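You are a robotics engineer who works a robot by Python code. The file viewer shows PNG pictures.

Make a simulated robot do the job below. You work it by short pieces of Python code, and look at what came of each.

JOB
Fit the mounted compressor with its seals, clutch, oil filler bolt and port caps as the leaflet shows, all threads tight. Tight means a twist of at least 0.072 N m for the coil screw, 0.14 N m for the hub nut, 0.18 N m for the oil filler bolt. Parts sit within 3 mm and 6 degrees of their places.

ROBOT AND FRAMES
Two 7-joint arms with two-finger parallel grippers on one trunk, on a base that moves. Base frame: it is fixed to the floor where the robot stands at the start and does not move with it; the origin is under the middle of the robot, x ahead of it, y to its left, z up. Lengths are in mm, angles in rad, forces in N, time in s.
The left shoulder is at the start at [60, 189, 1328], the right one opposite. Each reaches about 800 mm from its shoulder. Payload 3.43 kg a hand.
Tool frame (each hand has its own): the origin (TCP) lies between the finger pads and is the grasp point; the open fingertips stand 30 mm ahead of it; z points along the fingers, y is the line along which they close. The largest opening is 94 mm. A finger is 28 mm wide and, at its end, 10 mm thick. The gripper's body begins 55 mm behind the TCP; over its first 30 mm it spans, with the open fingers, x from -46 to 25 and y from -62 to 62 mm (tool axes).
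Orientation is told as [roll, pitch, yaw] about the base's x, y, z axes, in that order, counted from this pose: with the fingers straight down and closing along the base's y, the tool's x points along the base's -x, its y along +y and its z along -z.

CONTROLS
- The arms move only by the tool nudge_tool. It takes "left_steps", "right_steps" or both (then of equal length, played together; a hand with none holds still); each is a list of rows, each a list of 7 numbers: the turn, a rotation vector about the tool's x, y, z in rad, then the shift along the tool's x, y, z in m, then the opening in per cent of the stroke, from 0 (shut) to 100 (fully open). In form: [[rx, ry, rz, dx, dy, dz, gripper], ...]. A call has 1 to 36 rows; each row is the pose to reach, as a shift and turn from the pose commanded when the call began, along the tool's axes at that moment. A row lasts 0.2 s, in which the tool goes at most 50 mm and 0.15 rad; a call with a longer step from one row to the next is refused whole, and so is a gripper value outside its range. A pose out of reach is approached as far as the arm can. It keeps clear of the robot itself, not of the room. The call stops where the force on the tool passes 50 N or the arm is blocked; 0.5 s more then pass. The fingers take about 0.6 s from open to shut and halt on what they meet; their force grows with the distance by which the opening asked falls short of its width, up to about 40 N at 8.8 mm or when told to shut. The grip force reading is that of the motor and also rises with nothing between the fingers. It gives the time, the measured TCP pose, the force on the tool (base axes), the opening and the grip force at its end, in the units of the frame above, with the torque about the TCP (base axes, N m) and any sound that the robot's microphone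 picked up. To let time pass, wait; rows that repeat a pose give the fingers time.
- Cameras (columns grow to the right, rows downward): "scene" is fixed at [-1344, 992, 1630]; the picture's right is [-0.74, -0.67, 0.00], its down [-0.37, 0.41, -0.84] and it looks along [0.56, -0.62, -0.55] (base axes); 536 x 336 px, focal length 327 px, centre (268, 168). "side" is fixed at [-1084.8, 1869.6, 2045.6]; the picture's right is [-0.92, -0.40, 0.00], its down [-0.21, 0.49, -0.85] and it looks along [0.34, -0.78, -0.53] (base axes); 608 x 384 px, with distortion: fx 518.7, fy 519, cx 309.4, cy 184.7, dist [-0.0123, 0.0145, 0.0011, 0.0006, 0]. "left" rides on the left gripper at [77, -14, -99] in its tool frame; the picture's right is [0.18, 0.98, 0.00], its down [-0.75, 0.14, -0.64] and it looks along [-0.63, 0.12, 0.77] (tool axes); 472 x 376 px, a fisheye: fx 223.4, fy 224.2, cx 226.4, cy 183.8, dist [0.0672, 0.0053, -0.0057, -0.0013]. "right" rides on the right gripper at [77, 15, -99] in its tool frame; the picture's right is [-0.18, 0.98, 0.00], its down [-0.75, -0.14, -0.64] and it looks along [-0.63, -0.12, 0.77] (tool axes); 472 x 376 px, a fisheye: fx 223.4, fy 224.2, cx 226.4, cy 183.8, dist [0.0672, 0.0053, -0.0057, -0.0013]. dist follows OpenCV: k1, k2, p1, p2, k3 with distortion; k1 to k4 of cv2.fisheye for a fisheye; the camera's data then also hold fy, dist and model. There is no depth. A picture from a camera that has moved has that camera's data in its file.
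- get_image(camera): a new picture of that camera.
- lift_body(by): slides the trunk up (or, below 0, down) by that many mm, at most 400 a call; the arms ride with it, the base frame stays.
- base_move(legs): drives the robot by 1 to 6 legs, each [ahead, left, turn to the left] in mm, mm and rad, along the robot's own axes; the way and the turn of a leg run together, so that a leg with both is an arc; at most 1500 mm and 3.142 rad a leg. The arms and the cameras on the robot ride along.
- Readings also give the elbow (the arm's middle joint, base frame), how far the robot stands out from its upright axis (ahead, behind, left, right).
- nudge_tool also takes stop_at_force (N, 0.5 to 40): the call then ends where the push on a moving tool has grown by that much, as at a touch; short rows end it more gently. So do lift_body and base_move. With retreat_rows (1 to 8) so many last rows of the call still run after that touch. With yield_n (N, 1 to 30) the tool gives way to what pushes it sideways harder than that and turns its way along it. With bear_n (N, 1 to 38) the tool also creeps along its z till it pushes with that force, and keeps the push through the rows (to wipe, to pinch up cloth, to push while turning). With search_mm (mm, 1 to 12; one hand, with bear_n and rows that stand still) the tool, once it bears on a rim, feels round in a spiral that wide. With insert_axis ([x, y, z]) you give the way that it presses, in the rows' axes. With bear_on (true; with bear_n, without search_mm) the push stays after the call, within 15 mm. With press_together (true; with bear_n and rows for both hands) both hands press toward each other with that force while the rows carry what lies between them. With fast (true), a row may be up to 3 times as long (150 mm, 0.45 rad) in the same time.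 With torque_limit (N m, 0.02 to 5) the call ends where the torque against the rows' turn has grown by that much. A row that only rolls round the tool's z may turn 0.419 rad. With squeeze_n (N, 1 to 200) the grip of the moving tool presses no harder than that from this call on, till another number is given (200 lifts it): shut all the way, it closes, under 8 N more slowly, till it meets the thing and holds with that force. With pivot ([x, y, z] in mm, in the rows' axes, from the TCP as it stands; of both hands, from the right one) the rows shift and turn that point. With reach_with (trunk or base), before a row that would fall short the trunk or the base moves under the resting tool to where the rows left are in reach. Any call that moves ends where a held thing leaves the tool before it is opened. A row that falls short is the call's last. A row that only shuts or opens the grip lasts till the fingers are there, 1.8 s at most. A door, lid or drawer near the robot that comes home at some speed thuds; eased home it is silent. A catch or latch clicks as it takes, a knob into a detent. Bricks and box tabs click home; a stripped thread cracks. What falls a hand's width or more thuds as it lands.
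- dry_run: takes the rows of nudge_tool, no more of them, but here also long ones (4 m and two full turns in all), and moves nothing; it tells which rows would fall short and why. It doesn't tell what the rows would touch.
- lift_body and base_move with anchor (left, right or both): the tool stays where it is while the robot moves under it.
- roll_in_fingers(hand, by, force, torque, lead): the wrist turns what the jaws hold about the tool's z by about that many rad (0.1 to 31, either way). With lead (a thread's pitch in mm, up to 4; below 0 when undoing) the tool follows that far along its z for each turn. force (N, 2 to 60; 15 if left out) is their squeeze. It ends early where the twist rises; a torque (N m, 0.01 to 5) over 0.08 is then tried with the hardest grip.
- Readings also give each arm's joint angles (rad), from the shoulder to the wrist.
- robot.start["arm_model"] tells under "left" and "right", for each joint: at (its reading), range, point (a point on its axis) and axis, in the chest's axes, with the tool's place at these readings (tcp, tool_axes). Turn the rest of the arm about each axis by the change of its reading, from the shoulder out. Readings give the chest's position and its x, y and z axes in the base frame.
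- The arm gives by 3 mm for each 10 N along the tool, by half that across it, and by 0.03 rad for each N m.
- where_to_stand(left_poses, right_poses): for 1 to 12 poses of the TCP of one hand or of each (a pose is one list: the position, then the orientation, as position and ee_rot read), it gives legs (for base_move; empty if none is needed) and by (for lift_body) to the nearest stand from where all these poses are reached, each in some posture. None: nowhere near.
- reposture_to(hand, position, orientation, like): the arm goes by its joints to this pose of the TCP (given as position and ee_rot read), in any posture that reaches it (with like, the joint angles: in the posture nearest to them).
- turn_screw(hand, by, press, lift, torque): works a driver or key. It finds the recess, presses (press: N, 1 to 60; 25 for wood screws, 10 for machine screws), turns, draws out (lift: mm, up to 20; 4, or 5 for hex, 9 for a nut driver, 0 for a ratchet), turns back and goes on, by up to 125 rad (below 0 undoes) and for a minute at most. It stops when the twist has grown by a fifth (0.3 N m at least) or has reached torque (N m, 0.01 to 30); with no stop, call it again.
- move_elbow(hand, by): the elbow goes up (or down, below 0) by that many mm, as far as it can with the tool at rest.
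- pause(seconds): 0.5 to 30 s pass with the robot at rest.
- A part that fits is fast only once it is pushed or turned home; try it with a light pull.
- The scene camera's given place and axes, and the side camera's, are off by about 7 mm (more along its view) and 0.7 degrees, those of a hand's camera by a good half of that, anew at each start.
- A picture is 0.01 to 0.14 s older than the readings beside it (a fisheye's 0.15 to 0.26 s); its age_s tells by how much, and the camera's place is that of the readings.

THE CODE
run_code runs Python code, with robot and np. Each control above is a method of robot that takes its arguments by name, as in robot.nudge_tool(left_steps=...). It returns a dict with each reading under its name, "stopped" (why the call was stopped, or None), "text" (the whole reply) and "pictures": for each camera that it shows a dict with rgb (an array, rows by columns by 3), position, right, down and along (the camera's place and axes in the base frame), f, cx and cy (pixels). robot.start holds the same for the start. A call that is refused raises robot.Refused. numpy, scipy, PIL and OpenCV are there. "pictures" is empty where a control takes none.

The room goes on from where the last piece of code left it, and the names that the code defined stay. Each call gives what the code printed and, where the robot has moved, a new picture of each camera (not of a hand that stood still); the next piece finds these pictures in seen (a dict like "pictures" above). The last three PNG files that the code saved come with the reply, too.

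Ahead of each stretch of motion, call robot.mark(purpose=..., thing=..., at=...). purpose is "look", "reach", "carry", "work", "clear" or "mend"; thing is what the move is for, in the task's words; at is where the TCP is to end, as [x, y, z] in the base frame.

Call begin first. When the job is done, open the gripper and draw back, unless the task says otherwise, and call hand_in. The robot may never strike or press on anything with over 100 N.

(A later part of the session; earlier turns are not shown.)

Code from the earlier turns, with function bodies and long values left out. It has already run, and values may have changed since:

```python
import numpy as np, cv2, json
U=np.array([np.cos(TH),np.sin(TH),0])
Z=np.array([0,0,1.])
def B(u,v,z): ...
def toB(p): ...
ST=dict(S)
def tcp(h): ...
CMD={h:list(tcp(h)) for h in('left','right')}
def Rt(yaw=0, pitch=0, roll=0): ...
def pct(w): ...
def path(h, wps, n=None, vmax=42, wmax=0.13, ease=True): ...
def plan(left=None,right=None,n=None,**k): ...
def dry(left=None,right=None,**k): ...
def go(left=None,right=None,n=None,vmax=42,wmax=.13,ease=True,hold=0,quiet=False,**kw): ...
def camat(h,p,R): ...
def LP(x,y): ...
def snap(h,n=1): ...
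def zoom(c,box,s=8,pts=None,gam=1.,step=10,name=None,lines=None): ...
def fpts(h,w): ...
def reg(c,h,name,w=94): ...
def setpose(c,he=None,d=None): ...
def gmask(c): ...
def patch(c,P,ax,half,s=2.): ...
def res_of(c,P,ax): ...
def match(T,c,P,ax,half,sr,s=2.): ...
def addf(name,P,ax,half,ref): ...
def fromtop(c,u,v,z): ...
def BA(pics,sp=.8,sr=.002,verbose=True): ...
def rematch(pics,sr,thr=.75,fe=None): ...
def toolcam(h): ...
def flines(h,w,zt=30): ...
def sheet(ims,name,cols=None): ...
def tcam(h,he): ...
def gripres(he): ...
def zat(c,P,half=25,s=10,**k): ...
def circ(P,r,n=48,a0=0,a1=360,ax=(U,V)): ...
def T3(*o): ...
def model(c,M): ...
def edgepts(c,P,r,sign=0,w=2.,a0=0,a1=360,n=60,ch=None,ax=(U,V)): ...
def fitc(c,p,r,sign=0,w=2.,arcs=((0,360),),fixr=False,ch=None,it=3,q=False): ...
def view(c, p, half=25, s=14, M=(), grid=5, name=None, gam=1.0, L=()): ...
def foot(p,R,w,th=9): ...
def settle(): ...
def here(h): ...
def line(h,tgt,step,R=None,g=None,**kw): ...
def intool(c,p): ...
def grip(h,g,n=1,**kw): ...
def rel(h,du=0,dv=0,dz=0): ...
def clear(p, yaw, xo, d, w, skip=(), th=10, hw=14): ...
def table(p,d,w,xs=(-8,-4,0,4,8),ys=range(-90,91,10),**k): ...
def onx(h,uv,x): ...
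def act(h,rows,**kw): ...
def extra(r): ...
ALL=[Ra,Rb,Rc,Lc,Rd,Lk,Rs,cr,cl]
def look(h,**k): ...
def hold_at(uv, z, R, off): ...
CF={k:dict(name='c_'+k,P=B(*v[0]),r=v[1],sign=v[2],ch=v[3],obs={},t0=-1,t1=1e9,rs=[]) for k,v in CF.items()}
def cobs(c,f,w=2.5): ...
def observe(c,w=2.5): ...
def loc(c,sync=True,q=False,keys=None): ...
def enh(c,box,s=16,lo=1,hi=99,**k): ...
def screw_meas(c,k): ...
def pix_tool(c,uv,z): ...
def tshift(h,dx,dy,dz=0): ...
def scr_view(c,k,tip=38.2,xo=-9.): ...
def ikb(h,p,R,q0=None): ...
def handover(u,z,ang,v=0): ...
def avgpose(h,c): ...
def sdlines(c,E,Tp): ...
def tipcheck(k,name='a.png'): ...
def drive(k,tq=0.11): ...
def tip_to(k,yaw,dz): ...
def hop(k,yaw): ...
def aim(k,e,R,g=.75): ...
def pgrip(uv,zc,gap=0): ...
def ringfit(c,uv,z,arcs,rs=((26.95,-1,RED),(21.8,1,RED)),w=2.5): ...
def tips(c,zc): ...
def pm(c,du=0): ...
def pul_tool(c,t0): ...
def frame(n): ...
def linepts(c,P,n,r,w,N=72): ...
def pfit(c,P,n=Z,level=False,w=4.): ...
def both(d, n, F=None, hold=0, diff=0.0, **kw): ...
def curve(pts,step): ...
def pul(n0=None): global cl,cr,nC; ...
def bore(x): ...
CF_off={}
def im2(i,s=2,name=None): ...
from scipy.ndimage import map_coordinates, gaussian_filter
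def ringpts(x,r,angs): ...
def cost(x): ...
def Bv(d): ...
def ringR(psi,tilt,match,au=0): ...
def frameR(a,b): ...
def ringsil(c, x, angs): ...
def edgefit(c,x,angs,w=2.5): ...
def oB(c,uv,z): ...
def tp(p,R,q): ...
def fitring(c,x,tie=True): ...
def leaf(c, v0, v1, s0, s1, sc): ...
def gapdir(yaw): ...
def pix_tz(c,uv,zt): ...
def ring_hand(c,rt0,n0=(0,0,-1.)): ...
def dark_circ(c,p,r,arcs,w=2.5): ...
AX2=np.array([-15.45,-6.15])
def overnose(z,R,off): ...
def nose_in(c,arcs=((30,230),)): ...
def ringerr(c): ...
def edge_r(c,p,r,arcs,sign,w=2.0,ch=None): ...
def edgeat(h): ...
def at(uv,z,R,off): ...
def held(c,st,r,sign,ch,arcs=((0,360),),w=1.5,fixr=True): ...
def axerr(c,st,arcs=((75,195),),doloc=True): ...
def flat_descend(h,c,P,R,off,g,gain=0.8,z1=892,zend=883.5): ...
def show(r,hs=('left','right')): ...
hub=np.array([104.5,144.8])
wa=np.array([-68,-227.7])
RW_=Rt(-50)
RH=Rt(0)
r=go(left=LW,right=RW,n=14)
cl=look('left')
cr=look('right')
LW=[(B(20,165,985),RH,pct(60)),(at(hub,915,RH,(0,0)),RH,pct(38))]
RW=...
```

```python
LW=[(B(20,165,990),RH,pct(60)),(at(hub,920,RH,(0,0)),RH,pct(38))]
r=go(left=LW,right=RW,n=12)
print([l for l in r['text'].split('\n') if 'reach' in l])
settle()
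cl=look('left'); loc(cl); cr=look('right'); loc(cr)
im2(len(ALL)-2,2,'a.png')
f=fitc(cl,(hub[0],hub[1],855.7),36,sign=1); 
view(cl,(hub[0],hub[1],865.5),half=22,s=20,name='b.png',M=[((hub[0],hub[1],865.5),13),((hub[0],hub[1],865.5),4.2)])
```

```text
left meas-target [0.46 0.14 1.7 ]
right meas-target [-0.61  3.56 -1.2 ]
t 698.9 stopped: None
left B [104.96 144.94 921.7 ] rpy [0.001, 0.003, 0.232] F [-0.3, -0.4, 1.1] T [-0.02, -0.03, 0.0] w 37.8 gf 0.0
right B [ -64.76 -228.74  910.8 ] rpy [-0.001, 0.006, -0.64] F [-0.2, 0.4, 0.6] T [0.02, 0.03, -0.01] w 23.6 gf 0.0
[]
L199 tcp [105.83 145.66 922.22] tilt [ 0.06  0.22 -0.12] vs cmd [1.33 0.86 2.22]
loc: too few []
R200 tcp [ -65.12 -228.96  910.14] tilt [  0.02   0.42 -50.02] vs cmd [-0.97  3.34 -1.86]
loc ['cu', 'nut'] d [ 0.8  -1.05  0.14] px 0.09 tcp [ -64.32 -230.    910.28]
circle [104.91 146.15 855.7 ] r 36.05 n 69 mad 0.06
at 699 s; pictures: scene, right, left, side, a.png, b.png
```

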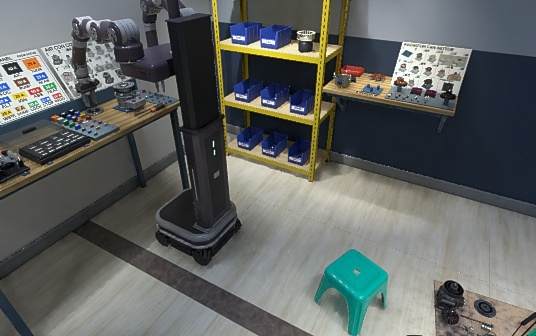

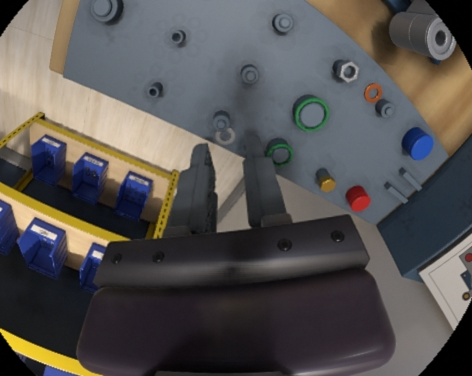

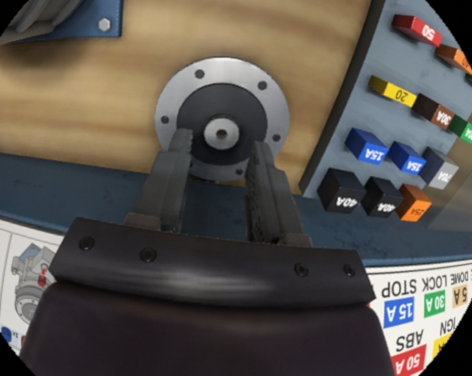

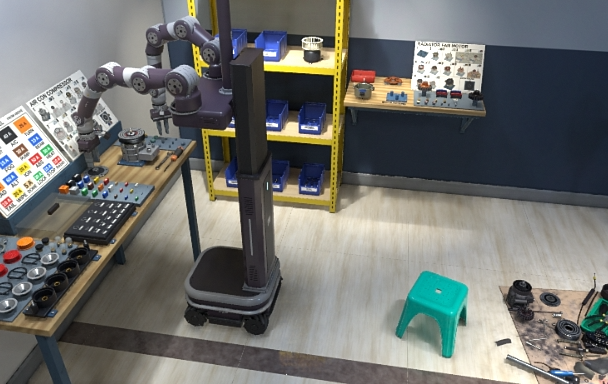

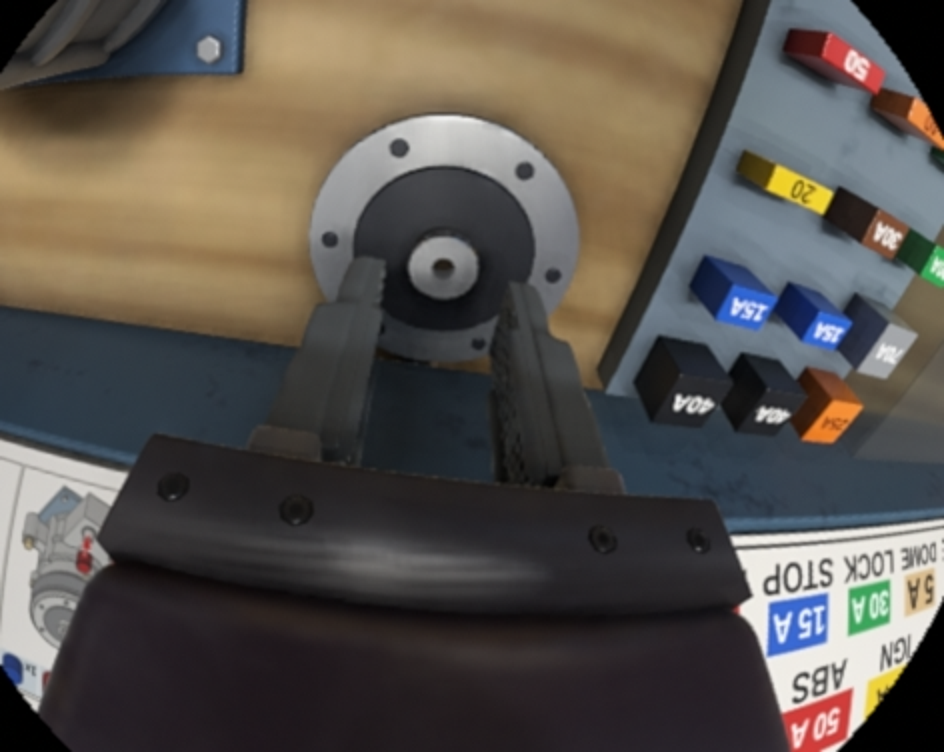

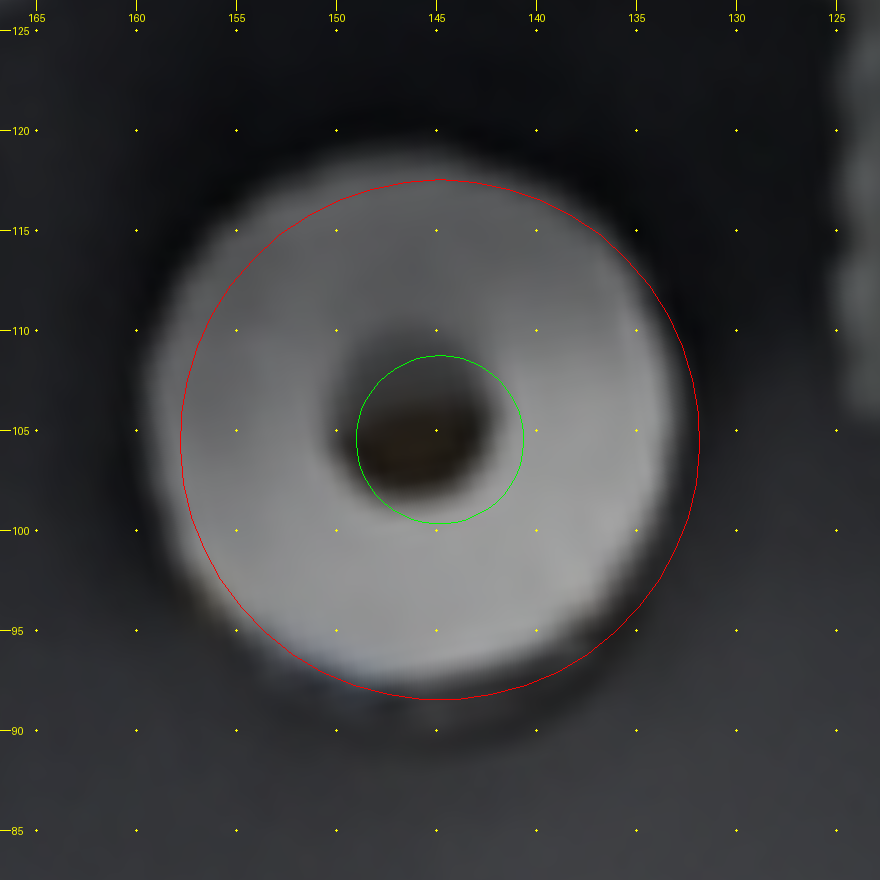

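```python
hp=f[0]
p,R=CMD['left']
t=at(hp,900,RH,(0,0)); t[:2]=p[:2]+0.6*(t[:2]-p[:2])
r=go(left=[(t,RH,pct(36))],n=3,quiet=True)
r=line('left',t-Z*11.5,2.0,stop_at_force=3)
settle()
cl=look('left')
f=fitc(cl,(hp[0],hp[1],855.7),36,sign=1,arcs=((115,245),(-25,25))); print(intool(cl,f[0]))
f2=fitc(cl,(hp[0],hp[1],866.5),13,sign=-1,arcs=((-70,70),)); print(intool(cl,f2[0]))
```

```text
left meas-target [-1.32 -0.88 -1.  ]
t 702.3 stopped: None
left B [103.96 145.07 887.5 ] rpy [-0.001, -0.003, 0.234] F [0.1, 0.9, 0.6] T [0.0, -0.01, -0.02] w 36.0 gf 0.1
L201 tcp [104.4  144.84 888.24] tilt [-0.15 -0.13  0.03] vs cmd [-0.88 -1.11 -0.26]
circle [104.2  145.58 855.7 ] r 35.91 n 36 mad 0.02
[ 0.28  0.83 32.54]
circle [104.11 145.66 866.5 ] r 13.30 n 28 mad 0.09
[ 0.34  0.87 21.74]
at 703 s; pictures: scene, left, side
```

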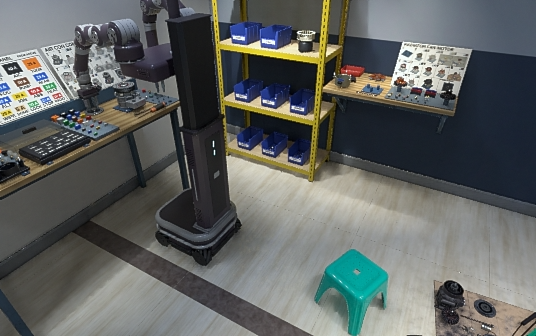

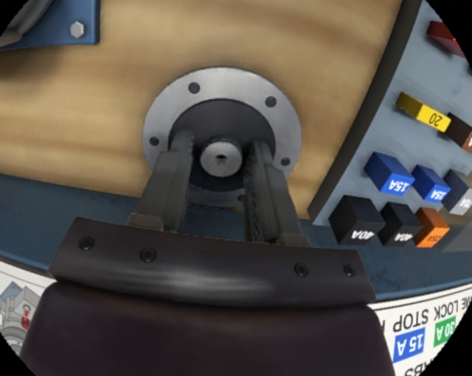

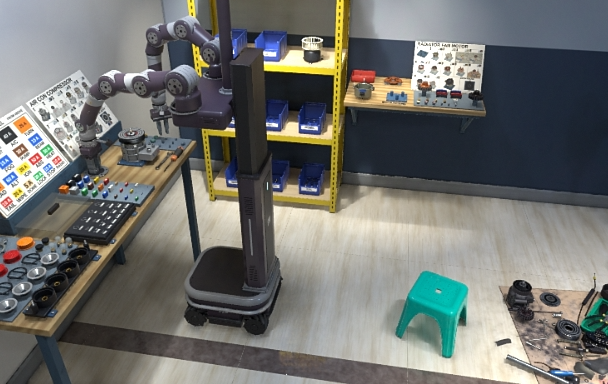

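```python
r=act('left',[[0,0,0,0,0.6e-3,0.7e-3,pct(36)],[0,0,0,0,0.6e-3,0.7e-3,0],[0,0,0,0,0.6e-3,0.7e-3,0]],squeeze_n=40)
CF_off['hubdark']=CF.pop('hubdark'); CF_off['hubboss']=CF.pop('hubboss')
p,R=CMD['left']
LW=[(p+Z*25-U*2,RH,0),(B(92,135,1000),RH,0),(B(50,85,1064),RH,0),(B(AX2[0],AX2[1],1064),RH,0)]
dry(left=LW,n=18)
```

```text
t 703.7 stopped: None
left B [103.74 145.44 888.5 ] rpy [-0.001, -0.003, 0.234] F [-0.7, 0.2, 3.8] T [0.13, 0.0, 0.08] w 25.6 gf 40.1
18 rows; every row is in reach
at 704 s; pictures: scene, left, side
```

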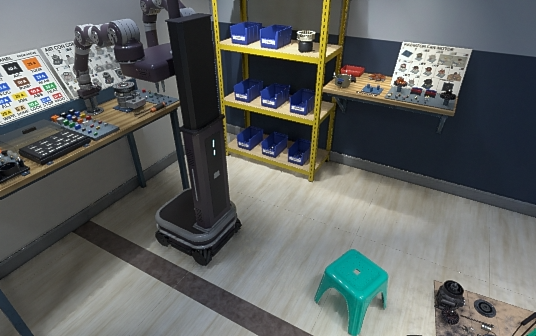

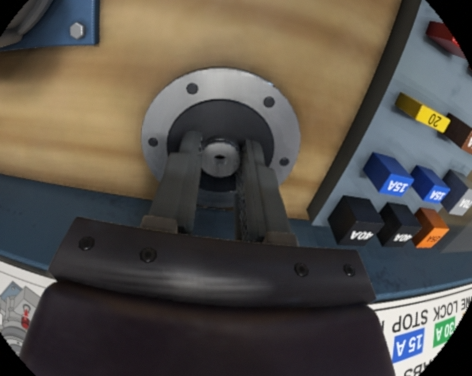

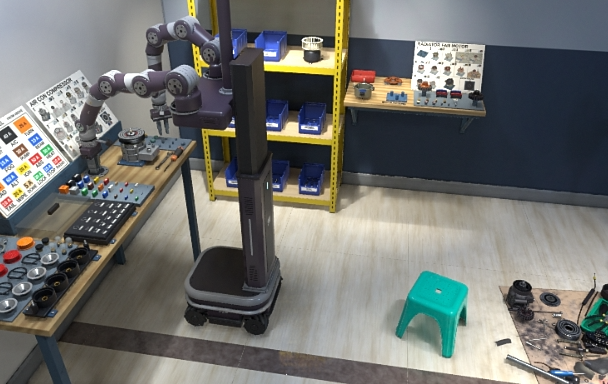

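```python
cH0=look('left',sync=False)
robot.mark(purpose='carry',thing='hub plate',at=list(B(AX2[0],AX2[1],1026)))
r=go(left=LW,n=18)
print([l for l in r['text'].split('\n') if 'reach' in l])
settle()
cl=look('left'); loc(cl)
print(ST['left_mean force'],ST['left_joint angles'])
im2(len(ALL)-1,2,'a.png')
```

```text
L202 tcp [104.32 144.15 887.53] tilt [-0.1  -0.19  0.03] vs cmd [ 0.58 -1.28 -0.97]
left meas-target [ 0.37  1.49 -1.1 ]
t 708.2 stopped: None
left B [ -15.08   -4.66 1062.9 ] rpy [0.0, -0.003, 0.234] F [-0.2, 0.6, -3.4] T [0.0, 0.0, 0.01] w 25.7 gf 40.2
[]
L203 tcp [ -16.29   -4.92 1062.77] tilt [-0.03 -0.13 -0.06] vs cmd [-0.84  1.23 -1.23]
loc ['portL', 'portR', 'psL', 'psR', 'cu', 'oS', 'nut'] d [ 0.89 -0.84 -0.02] px 0.07 tcp [ -15.4    -5.76 1062.75]
[0.27, -0.22, -3.81] [-0.497, 1.049, -0.185, 1.815, -0.003, 0.456, 0.511]
at 709 s; pictures: scene, left, side, a.png
```

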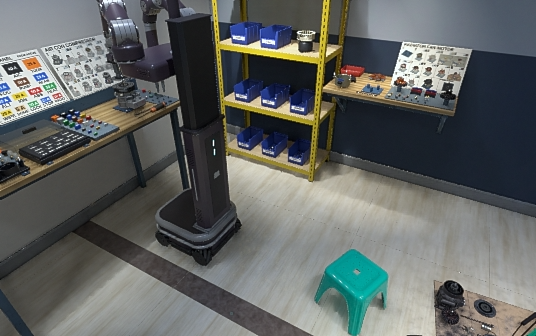

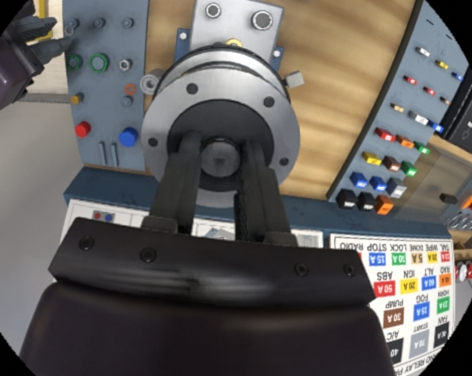

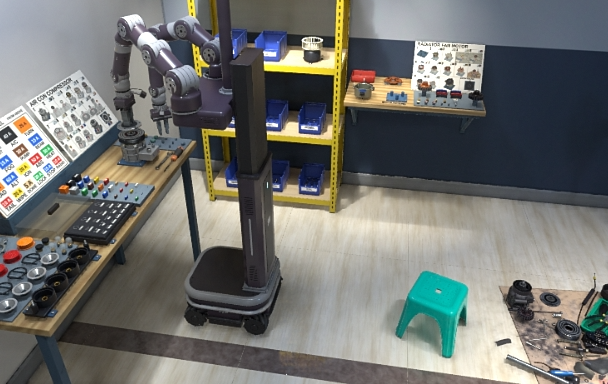

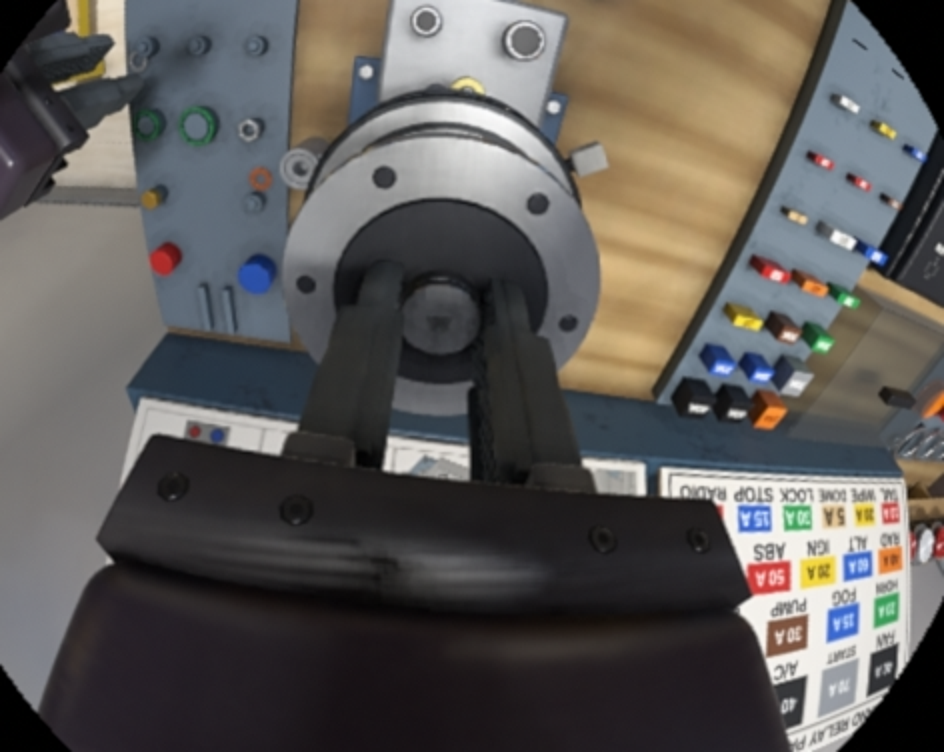

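```python
def hubfit(c,zt=32.2):
    p=toB(c['tp']+c['tR']@np.array([0.3,0,zt]))
    f=fitc(c,p,36,sign=1,arcs=((100,260),(-22,8)),q=True)
    print(c['name'],'disc in tool',np.round(intool(c,f[0]),2),'r %.2f'%f[1])
    g=gaussian_filter(c['rgb'].astype(float).mean(2),0.7)
    out=[]
    for az in (90,150,210,270):
        q=f[0]+np.array([44*np.cos(np.radians(az)),44*np.sin(np.radians(az)),-0.7])
        h=fitc(c,q,3.1,sign=1,w=2.0,q=True); out.append(intool(c,h[0]))
    print('  holes',np.round(np.array(out)[:,:2],2).tolist())
    return intool(c,f[0])
ht0=hubfit(cH0); ht=hubfit(cl)
print('pulley',np.round(dark_circ(cl,(AX2[0],AX2[1],984.7),48.4,((150,205),)),2))
print('hub centre',toB(cl['tp']+cl['tR']@ht))
```

```text
L202 disc in tool [-0.06 -0.01 32.2 ] r 35.83
  holes [[0.06, 45.31], [38.96, 22.2], [38.24, -23.14], [-1.31, -45.24]]
L203 disc in tool [-0.12 -0.05 32.2 ] r 35.86
  holes [[0.06, 45.18], [38.97, 22.14], [38.21, -23.19], [-1.37, -45.29]]
pulley [-16.09  -6.54  48.08   0.1 ]
hub centre [ -15.2    -5.84 1030.55]
at 709 s; pictures: none, as the robot has not moved
```

```python
AXL=np.array([-15.55,-6.25])
p,R=CMD['left']
r=go(left=[(p+Bv((-0.2,-0.3,1052-p[2])),R,0)],n=3,quiet=True)
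r=line('left',p+Bv((-0.2,-0.3,1043-p[2])),1.8,stop_at_force=3)
settle()
cl=look('left'); loc(cl)
hc=toB(cl['tp']+cl['tR']@ht); print('hub',hc,'err',hc[:2]-AXL, ST['left_mean force'])
view(cl,(hc[0],hc[1],hc[2]+10.8),half=16,s=25,name='a.png',gam=0.6,M=[((AXL[0],AXL[1],1011.8),4),((hc[0],hc[1],hc[2]+10.8),4.2)])
```

```text
left meas-target [ 1.34  1.83 -0.4 ]
t 711.1 stopped: None
left B [ -14.26   -4.23 1042.6 ] rpy [0.0, -0.001, 0.234] F [0.0, -0.5, -3.9] T [0.03, 0.01, -0.02] w 25.7 gf 40.2
L204 tcp [ -14.     -5.7  1042.17] tilt [-0.03 -0.13 -0.08] vs cmd [ 1.6   0.36 -0.83]
loc ['portL', 'portR', 'psL', 'psR', 'cu', 'oS', 'nut'] d [-0.71 -0.61  0.41] px 0.06 tcp [ -14.71   -6.31 1042.58]
hub [ -14.54   -6.39 1010.38] err [ 1.01 -0.14] [-0.38, -0.14, -3.4]
at 712 s; pictures: scene, left, side, a.png
```

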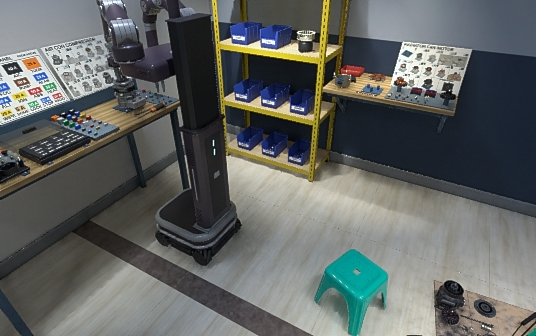

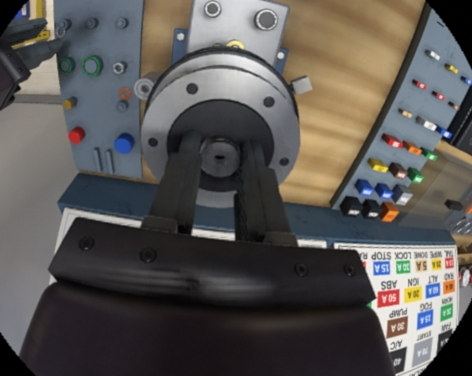

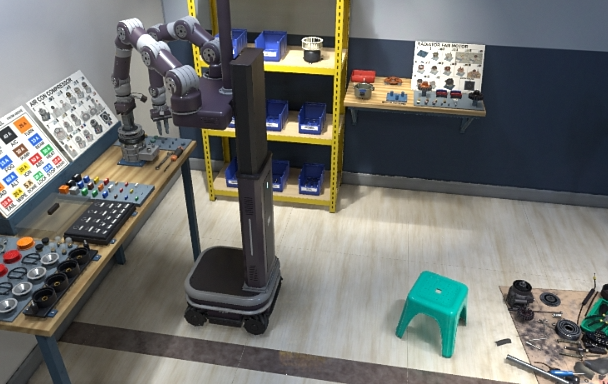

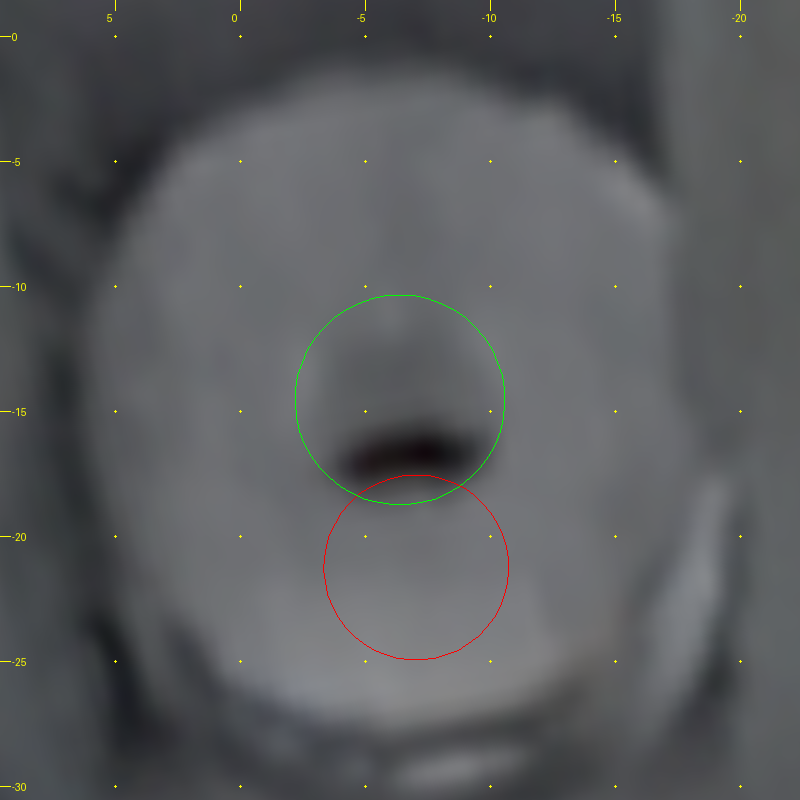

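```python
p,R=CMD['left']
r=go(left=[(p+Bv((-0.9,0.1,-0.3)),R,0),(p+Bv((-0.9,0.1,-6)),R,0)],n=7,ease=False,stop_at_force=3.5)
settle()
cl=look('left'); loc(cl)
hc=toB(cl['tp']+cl['tR']@ht); print('hub',hc,'err',hc[:2]-AXL, ST['left_mean force'])
view(cl,(hc[0],hc[1],hc[2]+10.8),half=16,s=25,name='a.png',gam=0.6,M=[((AXL[0],AXL[1],1011.8),4),((hc[0],hc[1],hc[2]+10.8),4.2)])
```

```text
left meas-target [-0.09  1.08  0.22]
t 713.1 stopped: None
left B [ -15.7    -5.13 1036.8 ] rpy [0.0, -0.003, 0.234] F [0.5, 0.5, -3.6] T [0.0, 0.01, 0.01] w 25.7 gf 39.8
L205 tcp [ -14.57   -7.77 1036.61] tilt [ 0.08 -0.07 -0.01] vs cmd [ 1.04 -1.56  0.04]
loc ['portL', 'portR', 'psL', 'psR', 'cu', 'oS', 'nut'] d [-0.78  0.35  0.91] px 0.07 tcp [ -15.35   -7.42 1037.53]
hub [ -15.2    -7.45 1005.32] err [ 0.35 -1.2 ] [-0.31, 0.0, -3.55]
at 714 s; pictures: scene, left, side, a.png
```

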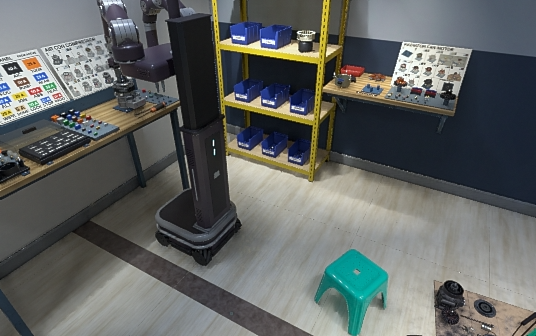

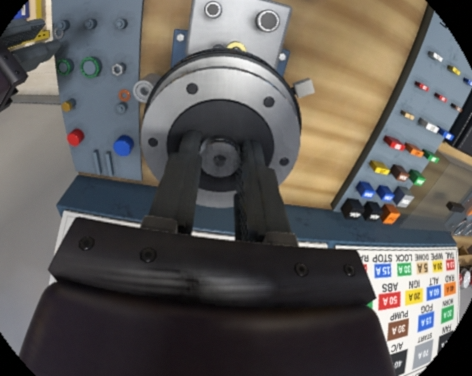

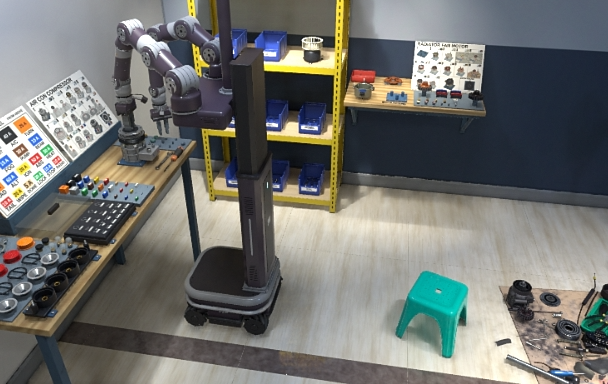

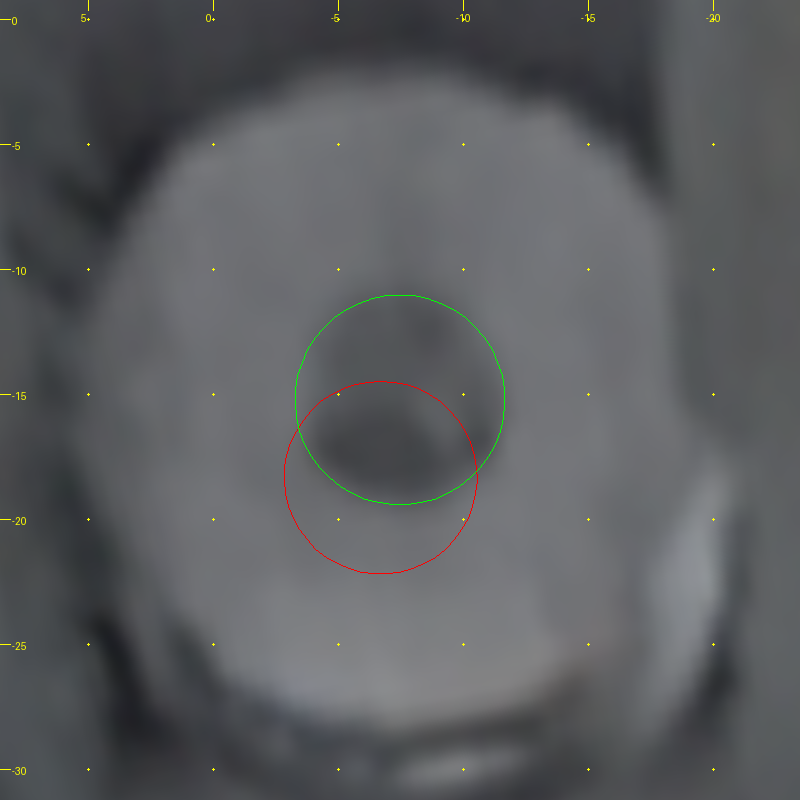

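```python
p,R=CMD['left']
r=go(left=[(p+Bv((-0.1,0.5,-2)),R,0),(p+Bv((-0.1,0.5,-17)),R,0)],n=11,ease=False,stop_at_force=9)
settle()
cl=look('left'); loc(cl)
hc=toB(cl['tp']+cl['tR']@ht); print('hub',hc,'err',hc[:2]-AXL, ST['left_mean force'],ST['left_torque']); hubfit(cl)
view(cl,(hc[0],hc[1],hc[2]+10.8),half=16,s=25,name='a.png',gam=0.6,M=[((AXL[0],AXL[1],1011.8),4),((hc[0],hc[1],hc[2]+10.8),4.2)])
```

```text
t 716.5 stopped: stopped in row 11 (left hand): the force on the tool changed by as much as was asked; the commanded pose now lies on the row's line, as far along as the tool got
left B [ -14.35   -4.21 1022.5 ] rpy [-0.001, 0.003, 0.23] F [-2.4, 0.5, -2.9] T [-0.04, 0.07, 0.01] w 25.7 gf 39.3
L206 tcp [ -15.53   -6.3  1022.98] tilt [0.12 0.19 0.03] vs cmd [-1.18 -2.09  0.48]
loc ['portL', 'portR', 'psL', 'psR', 'cu', 'oS', 'nut'] d [ 0.13  0.03 -0.01] px 0.09 tcp [ -15.4    -6.27 1022.97]
hub [-15.39  -6.29 990.77] err [ 0.16 -0.04] [-2.18, -0.12, -3.11] [-0.01, 0.02, 0.01]
L206 disc in tool [-0.14 -0.04 32.2 ] r 35.85
  holes [[0.01, 45.24], [38.92, 22.12], [38.17, -23.2], [-1.35, -45.26]]
at 717 s; pictures: scene, left, side, a.png
```

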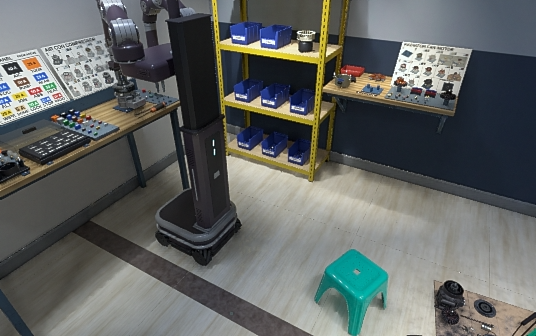

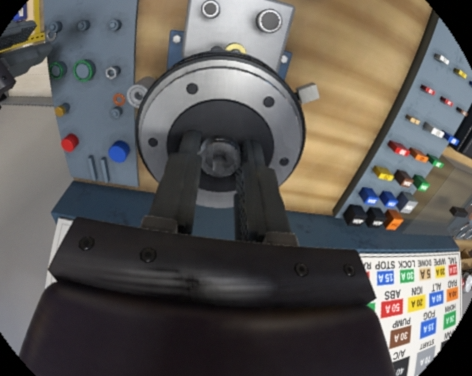

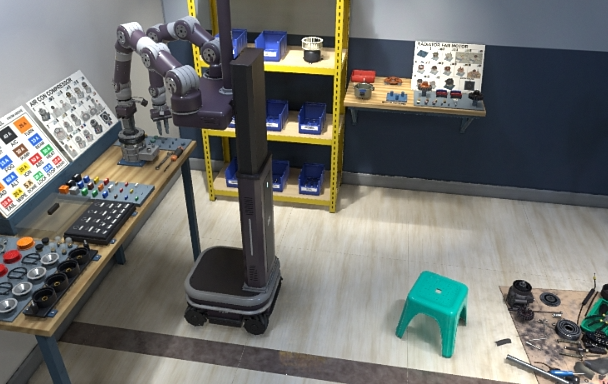

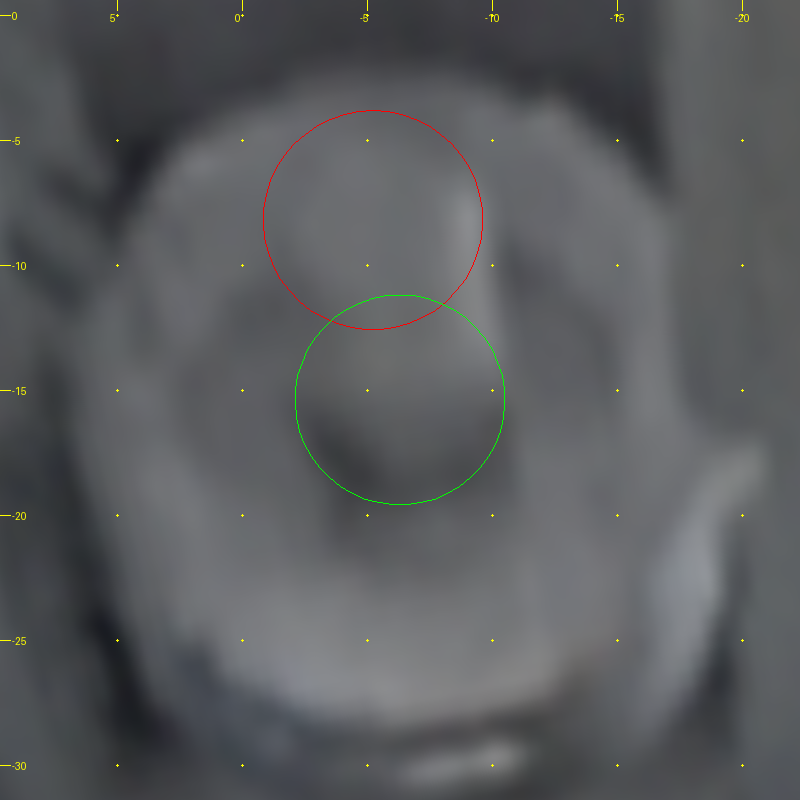

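```python
p,R=CMD['left']; PH=p.copy()
robot.mark(purpose='work',thing='hub plate',at=list(p))
r=go(left=[(p+Bv((-0.3,0,-5.5)),R,0)],n=4,hold=2)
cl=look('left',sync=False); loc(cl,sync=False)
hc=toB(cl['tp']+cl['tR']@hubfit(cl)); print('hub',hc,'err',hc[:2]-AXL, ST['left_mean force'],ST['left_torque'])
```

```text
left meas-target [1.22 1.98 4.83]
t 718.3 stopped: None
left B [ -14.47   -4.29 1022.3 ] rpy [0.001, -0.002, 0.232] F [-4.2, 1.8, 9.1] T [-0.17, 0.07, -0.05] w 25.7 gf 39.8
L207 tcp [ -14.91   -5.98 1022.83] tilt [ 0.07 -0.01  0.08] vs cmd [0.79 0.28 5.36]
loc ['portL', 'psL', 'psR', 'cu', 'oS', 'nut'] d [-0.66 -0.28 -0.05] px 0.08 tcp [ -15.57   -6.26 1022.78]
L207 disc in tool [-0.17 -0.03 32.2 ] r 35.88
  holes [[0.08, 45.17], [38.97, 22.12], [38.19, -23.2], [-1.38, -45.3]]
hub [-15.41  -6.28 990.58] err [ 0.14 -0.03] [-3.43, 2.37, 9.11] [-0.17, 0.07, -0.05]
at 718 s; pictures: scene, side
```

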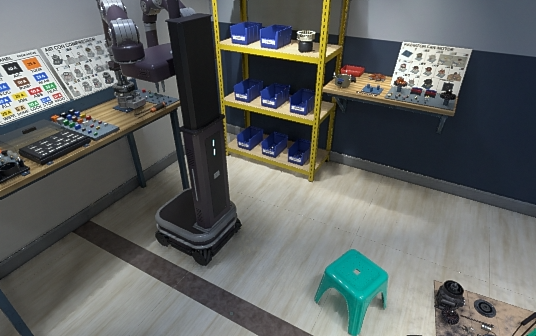

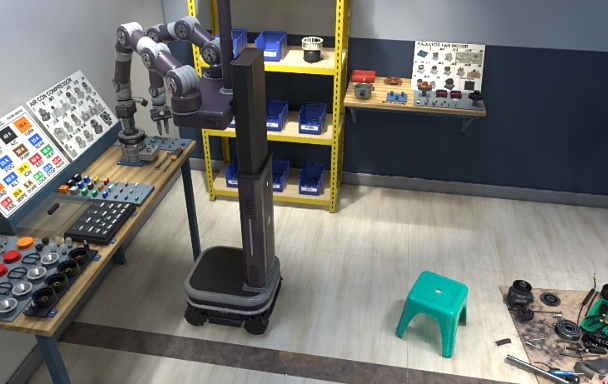

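```python
p,R=CMD['left']
LP=B(-100,176,1022)
robot.mark(purpose='clear',thing='hub plate',at=list(LP))
r=go(left=[(PH-Z*1.0,R,0),(PH-Z*0.5,R,pct(42))],n=2,ease=False,hold=1,quiet=True,squeeze_n=200)
LW=[(PH+Z*30,RH,pct(50)),(B(-50,80,1055),RH,100),(LP,RH,100)]
r=go(left=LW,n=10)
print([l for l in r['text'].split('\n') if 'reach' in l],ST['left_joint angles'])
settle()
cl=look('left'); cr=look('right'); loc(cr)
zoom(cl,(0,150,100,260),s=9,gam=0.8,name='a.png')
view(cr,(wa[0],wa[1],856.5),half=22,s=20,name='b.png',gam=0.7)
```

```text
left meas-target [-0.38  1.86  1.  ]
t 721.9 stopped: None
left B [-100.38  177.86 1023.  ] rpy [0.001, -0.002, 0.232] F [1.4, -1.0, 0.1] T [0.0, 0.0, -0.01] w 94.0 gf 0.1
[] [-0.086, 0.894, 0.079, 2.224, -0.003, -0.059, 0.096]
L208 tcp [-100.53  177.66 1023.68] tilt [ 0.1  -0.11 -0.07] vs cmd [-0.53  1.66  1.68]
R209 tcp [ -65.1  -228.87  910.14] tilt [  0.02   0.41 -50.02] vs cmd [-0.78  1.14 -0.13]
loc ['cu', 'nut'] d [ 0.72 -0.98  0.18] px 0.06 tcp [ -64.37 -229.85  910.32]
at 722 s; pictures: scene, left, side, a.png, b.png
```

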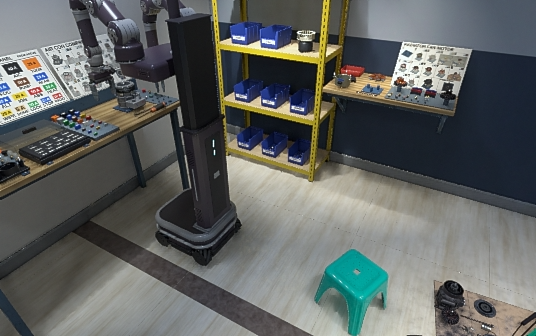

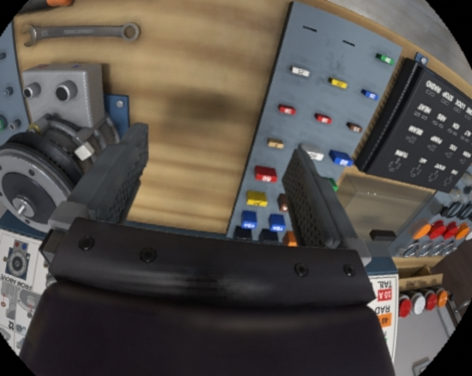

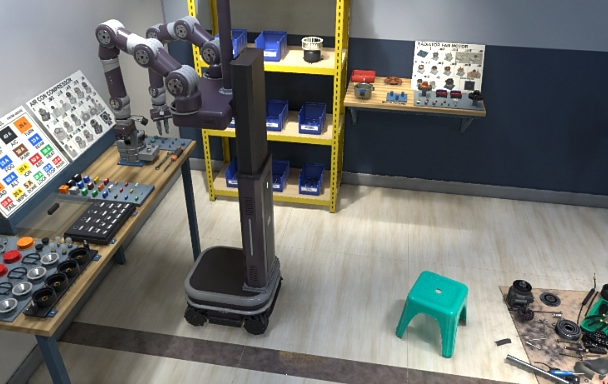

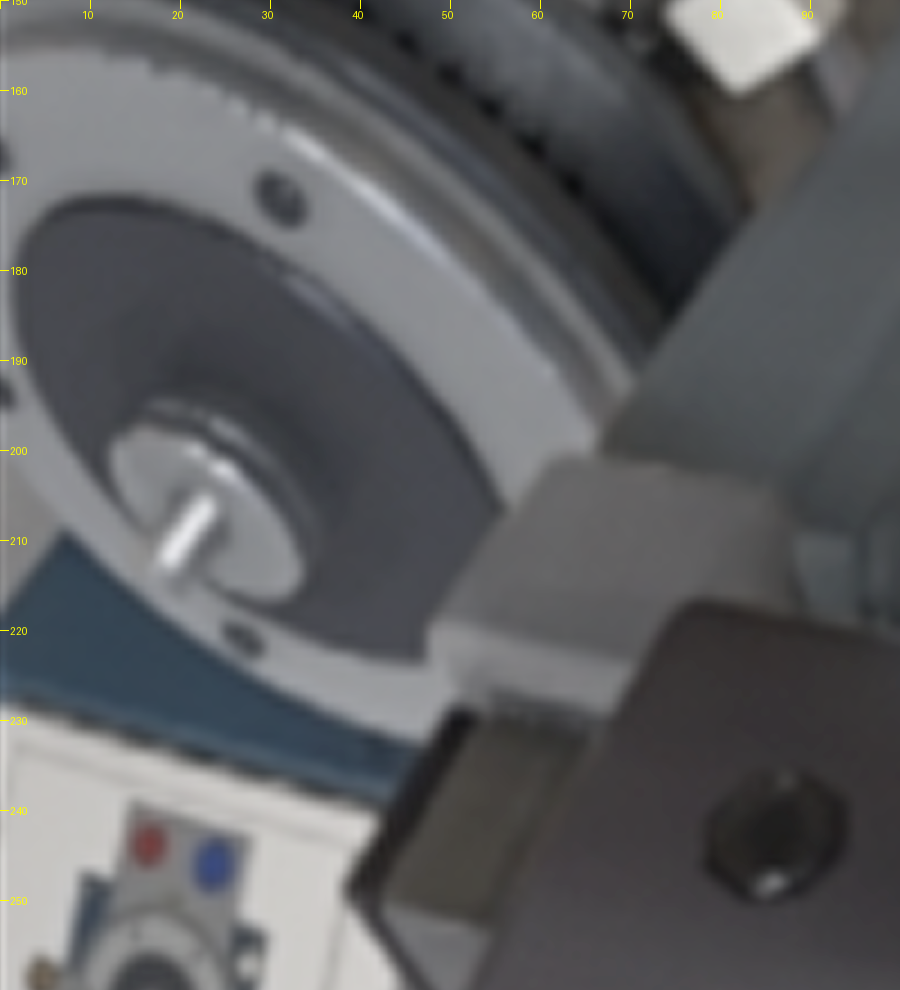

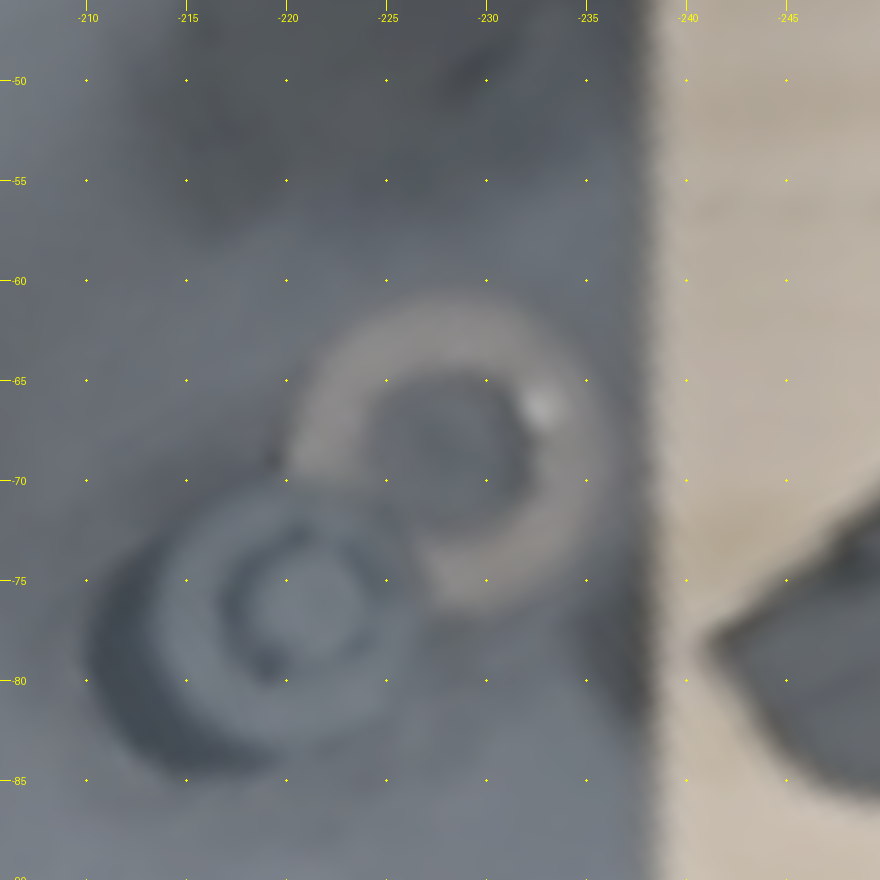

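```python
WARM=[1,0,-1]
f=fitc(cr,(-68.8,-228.3,856.8),8,sign=-1,ch=WARM,arcs=((-170,80),)); wa=f[0]
robot.mark(purpose='reach',thing='steel washer',at=list(at(wa,885.3,RW_,(6,0))))
cr=flat_descend('right',cr,wa,RW_,(6.3,0),pct(24),gain=0.6,z1=893)
f=fitc(cr,(wa[0],wa[1],toB(cr['tp'])[2]-28.6),8,sign=-1,ch=WARM,arcs=((-150,70),)); print(intool(cr,f[0]),ST['right_mean force'])
zoom(cr,(200,120,260,180),s=14,gam=0.6,name='a.png')
```

```text
circle [ -68.8  -227.89  856.8 ] r 7.86 n 50 mad 0.20
t 726.1 stopped: stopped in row 10 (right hand): the force on the tool changed by as much as was asked; the commanded pose now lies on the row's line, as far along as the tool got
right B [ -63.42 -230.9   885.8 ] rpy [-0.001, 0.006, -0.64] F [0.3, -0.3, 0.1] T [0.01, 0.0, 0.0] w 23.6 gf 0.1
R210 tcp [ -64.35 -230.67  885.89] tilt [  0.06   0.52 -49.97] vs cmd [-0.93  0.23  0.09]
circle [ -69.28 -226.42  857.29] r 7.70 n 44 mad 0.12
[ 6.17 -1.07 28.66] [-0.04, -0.01, -0.15]
at 727 s; pictures: scene, right, side, a.png
```

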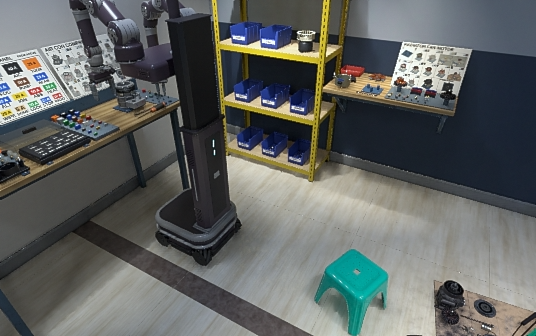

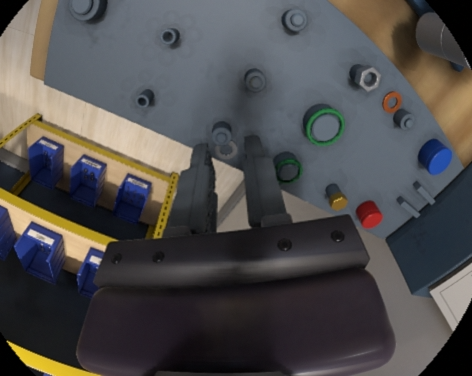

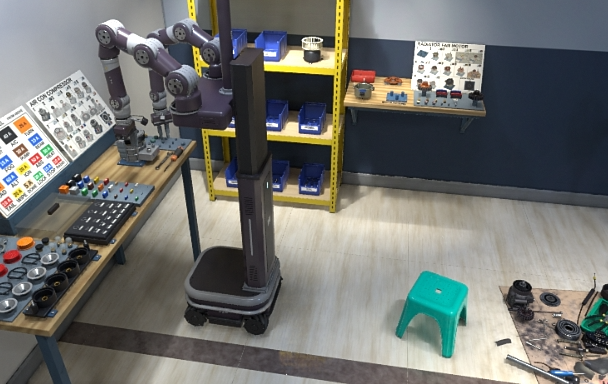

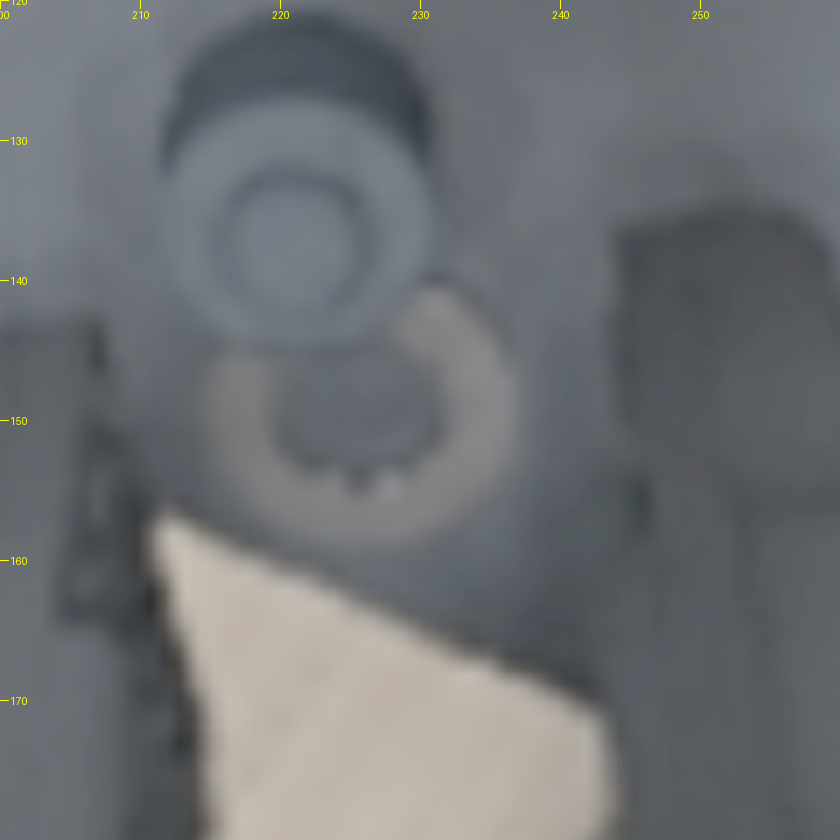

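```python
r=act('right',[[0,0,0,0,-1.0e-3,0,pct(24)],[0,0,0,0,-1.0e-3,0.7e-3,pct(24)],[0,0,0,0,-1.0e-3,0.7e-3,0],[0,0,0,0,-1.0e-3,0.7e-3,0]],squeeze_n=15)
if 13.5<ST['right_grip_width']<17:
    st=np.array([6.2,0,28.6]); RN=Rt(-48)
    robot.mark(purpose='carry',thing='steel washer',at=list(overnose(1003,RN,st)))
    p,R=CMD['right']
    r=go(right=[(p+Z*25-R[:,0]*1.5,R,0),(B(-55,-185,985),R,0),(B(-30,-80,1057),RN,0),(overnose(1022,RN,st),RN,0)],n=17,hold=2)
    settle()
    cr=look('right'); cl=look('left'); loc(cr)
    zoom(cr,(195,115,265,185),s=10,gam=0.7,name='a.png')
    zoom(cl,(0,190,50,240),s=14,gam=0.7,name='b.png')
```

```text
t 728.1 stopped: stopped in row 3 (right hand): the force on the tool passed its limit at 63 N (the readings are from after the stop); the commanded pose is now the measured one
right B [ -63.49 -231.2   885.8 ] rpy [0.0, 0.006, -0.639] F [0.5, 0.8, 0.2] T [0.01, 0.0, 0.01] w 14.5 gf 11.6
  > stops so far: 1, the hardest at 63 N
right meas-target [-0.73 -0.58 -1.9 ]
t 732.9 stopped: None
right B [ -12.03  -11.34 1048.7 ] rpy [0.001, 0.001, -0.608] F [0.5, -0.2, -0.2] T [0.01, 0.01, 0.04] w 14.5 gf 11.9
R211 tcp [ -12.07  -10.26 1048.5 ] tilt [  0.24   0.1  -48.14] vs cmd [-0.77  0.49 -2.1 ]
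L212 tcp [-100.65  178.1  1021.99] tilt [-0.02  0.01  0.06] vs cmd [-0.12  0.44 -1.69]
loc ['portL', 'portR', 'psL'] d [ 0.56 -0.75  0.61] px 0.07 tcp [ -11.52  -11.01 1049.11]
at 733 s; hardest force stop 63 N; pictures: scene, right, side, a.png, b.png
```

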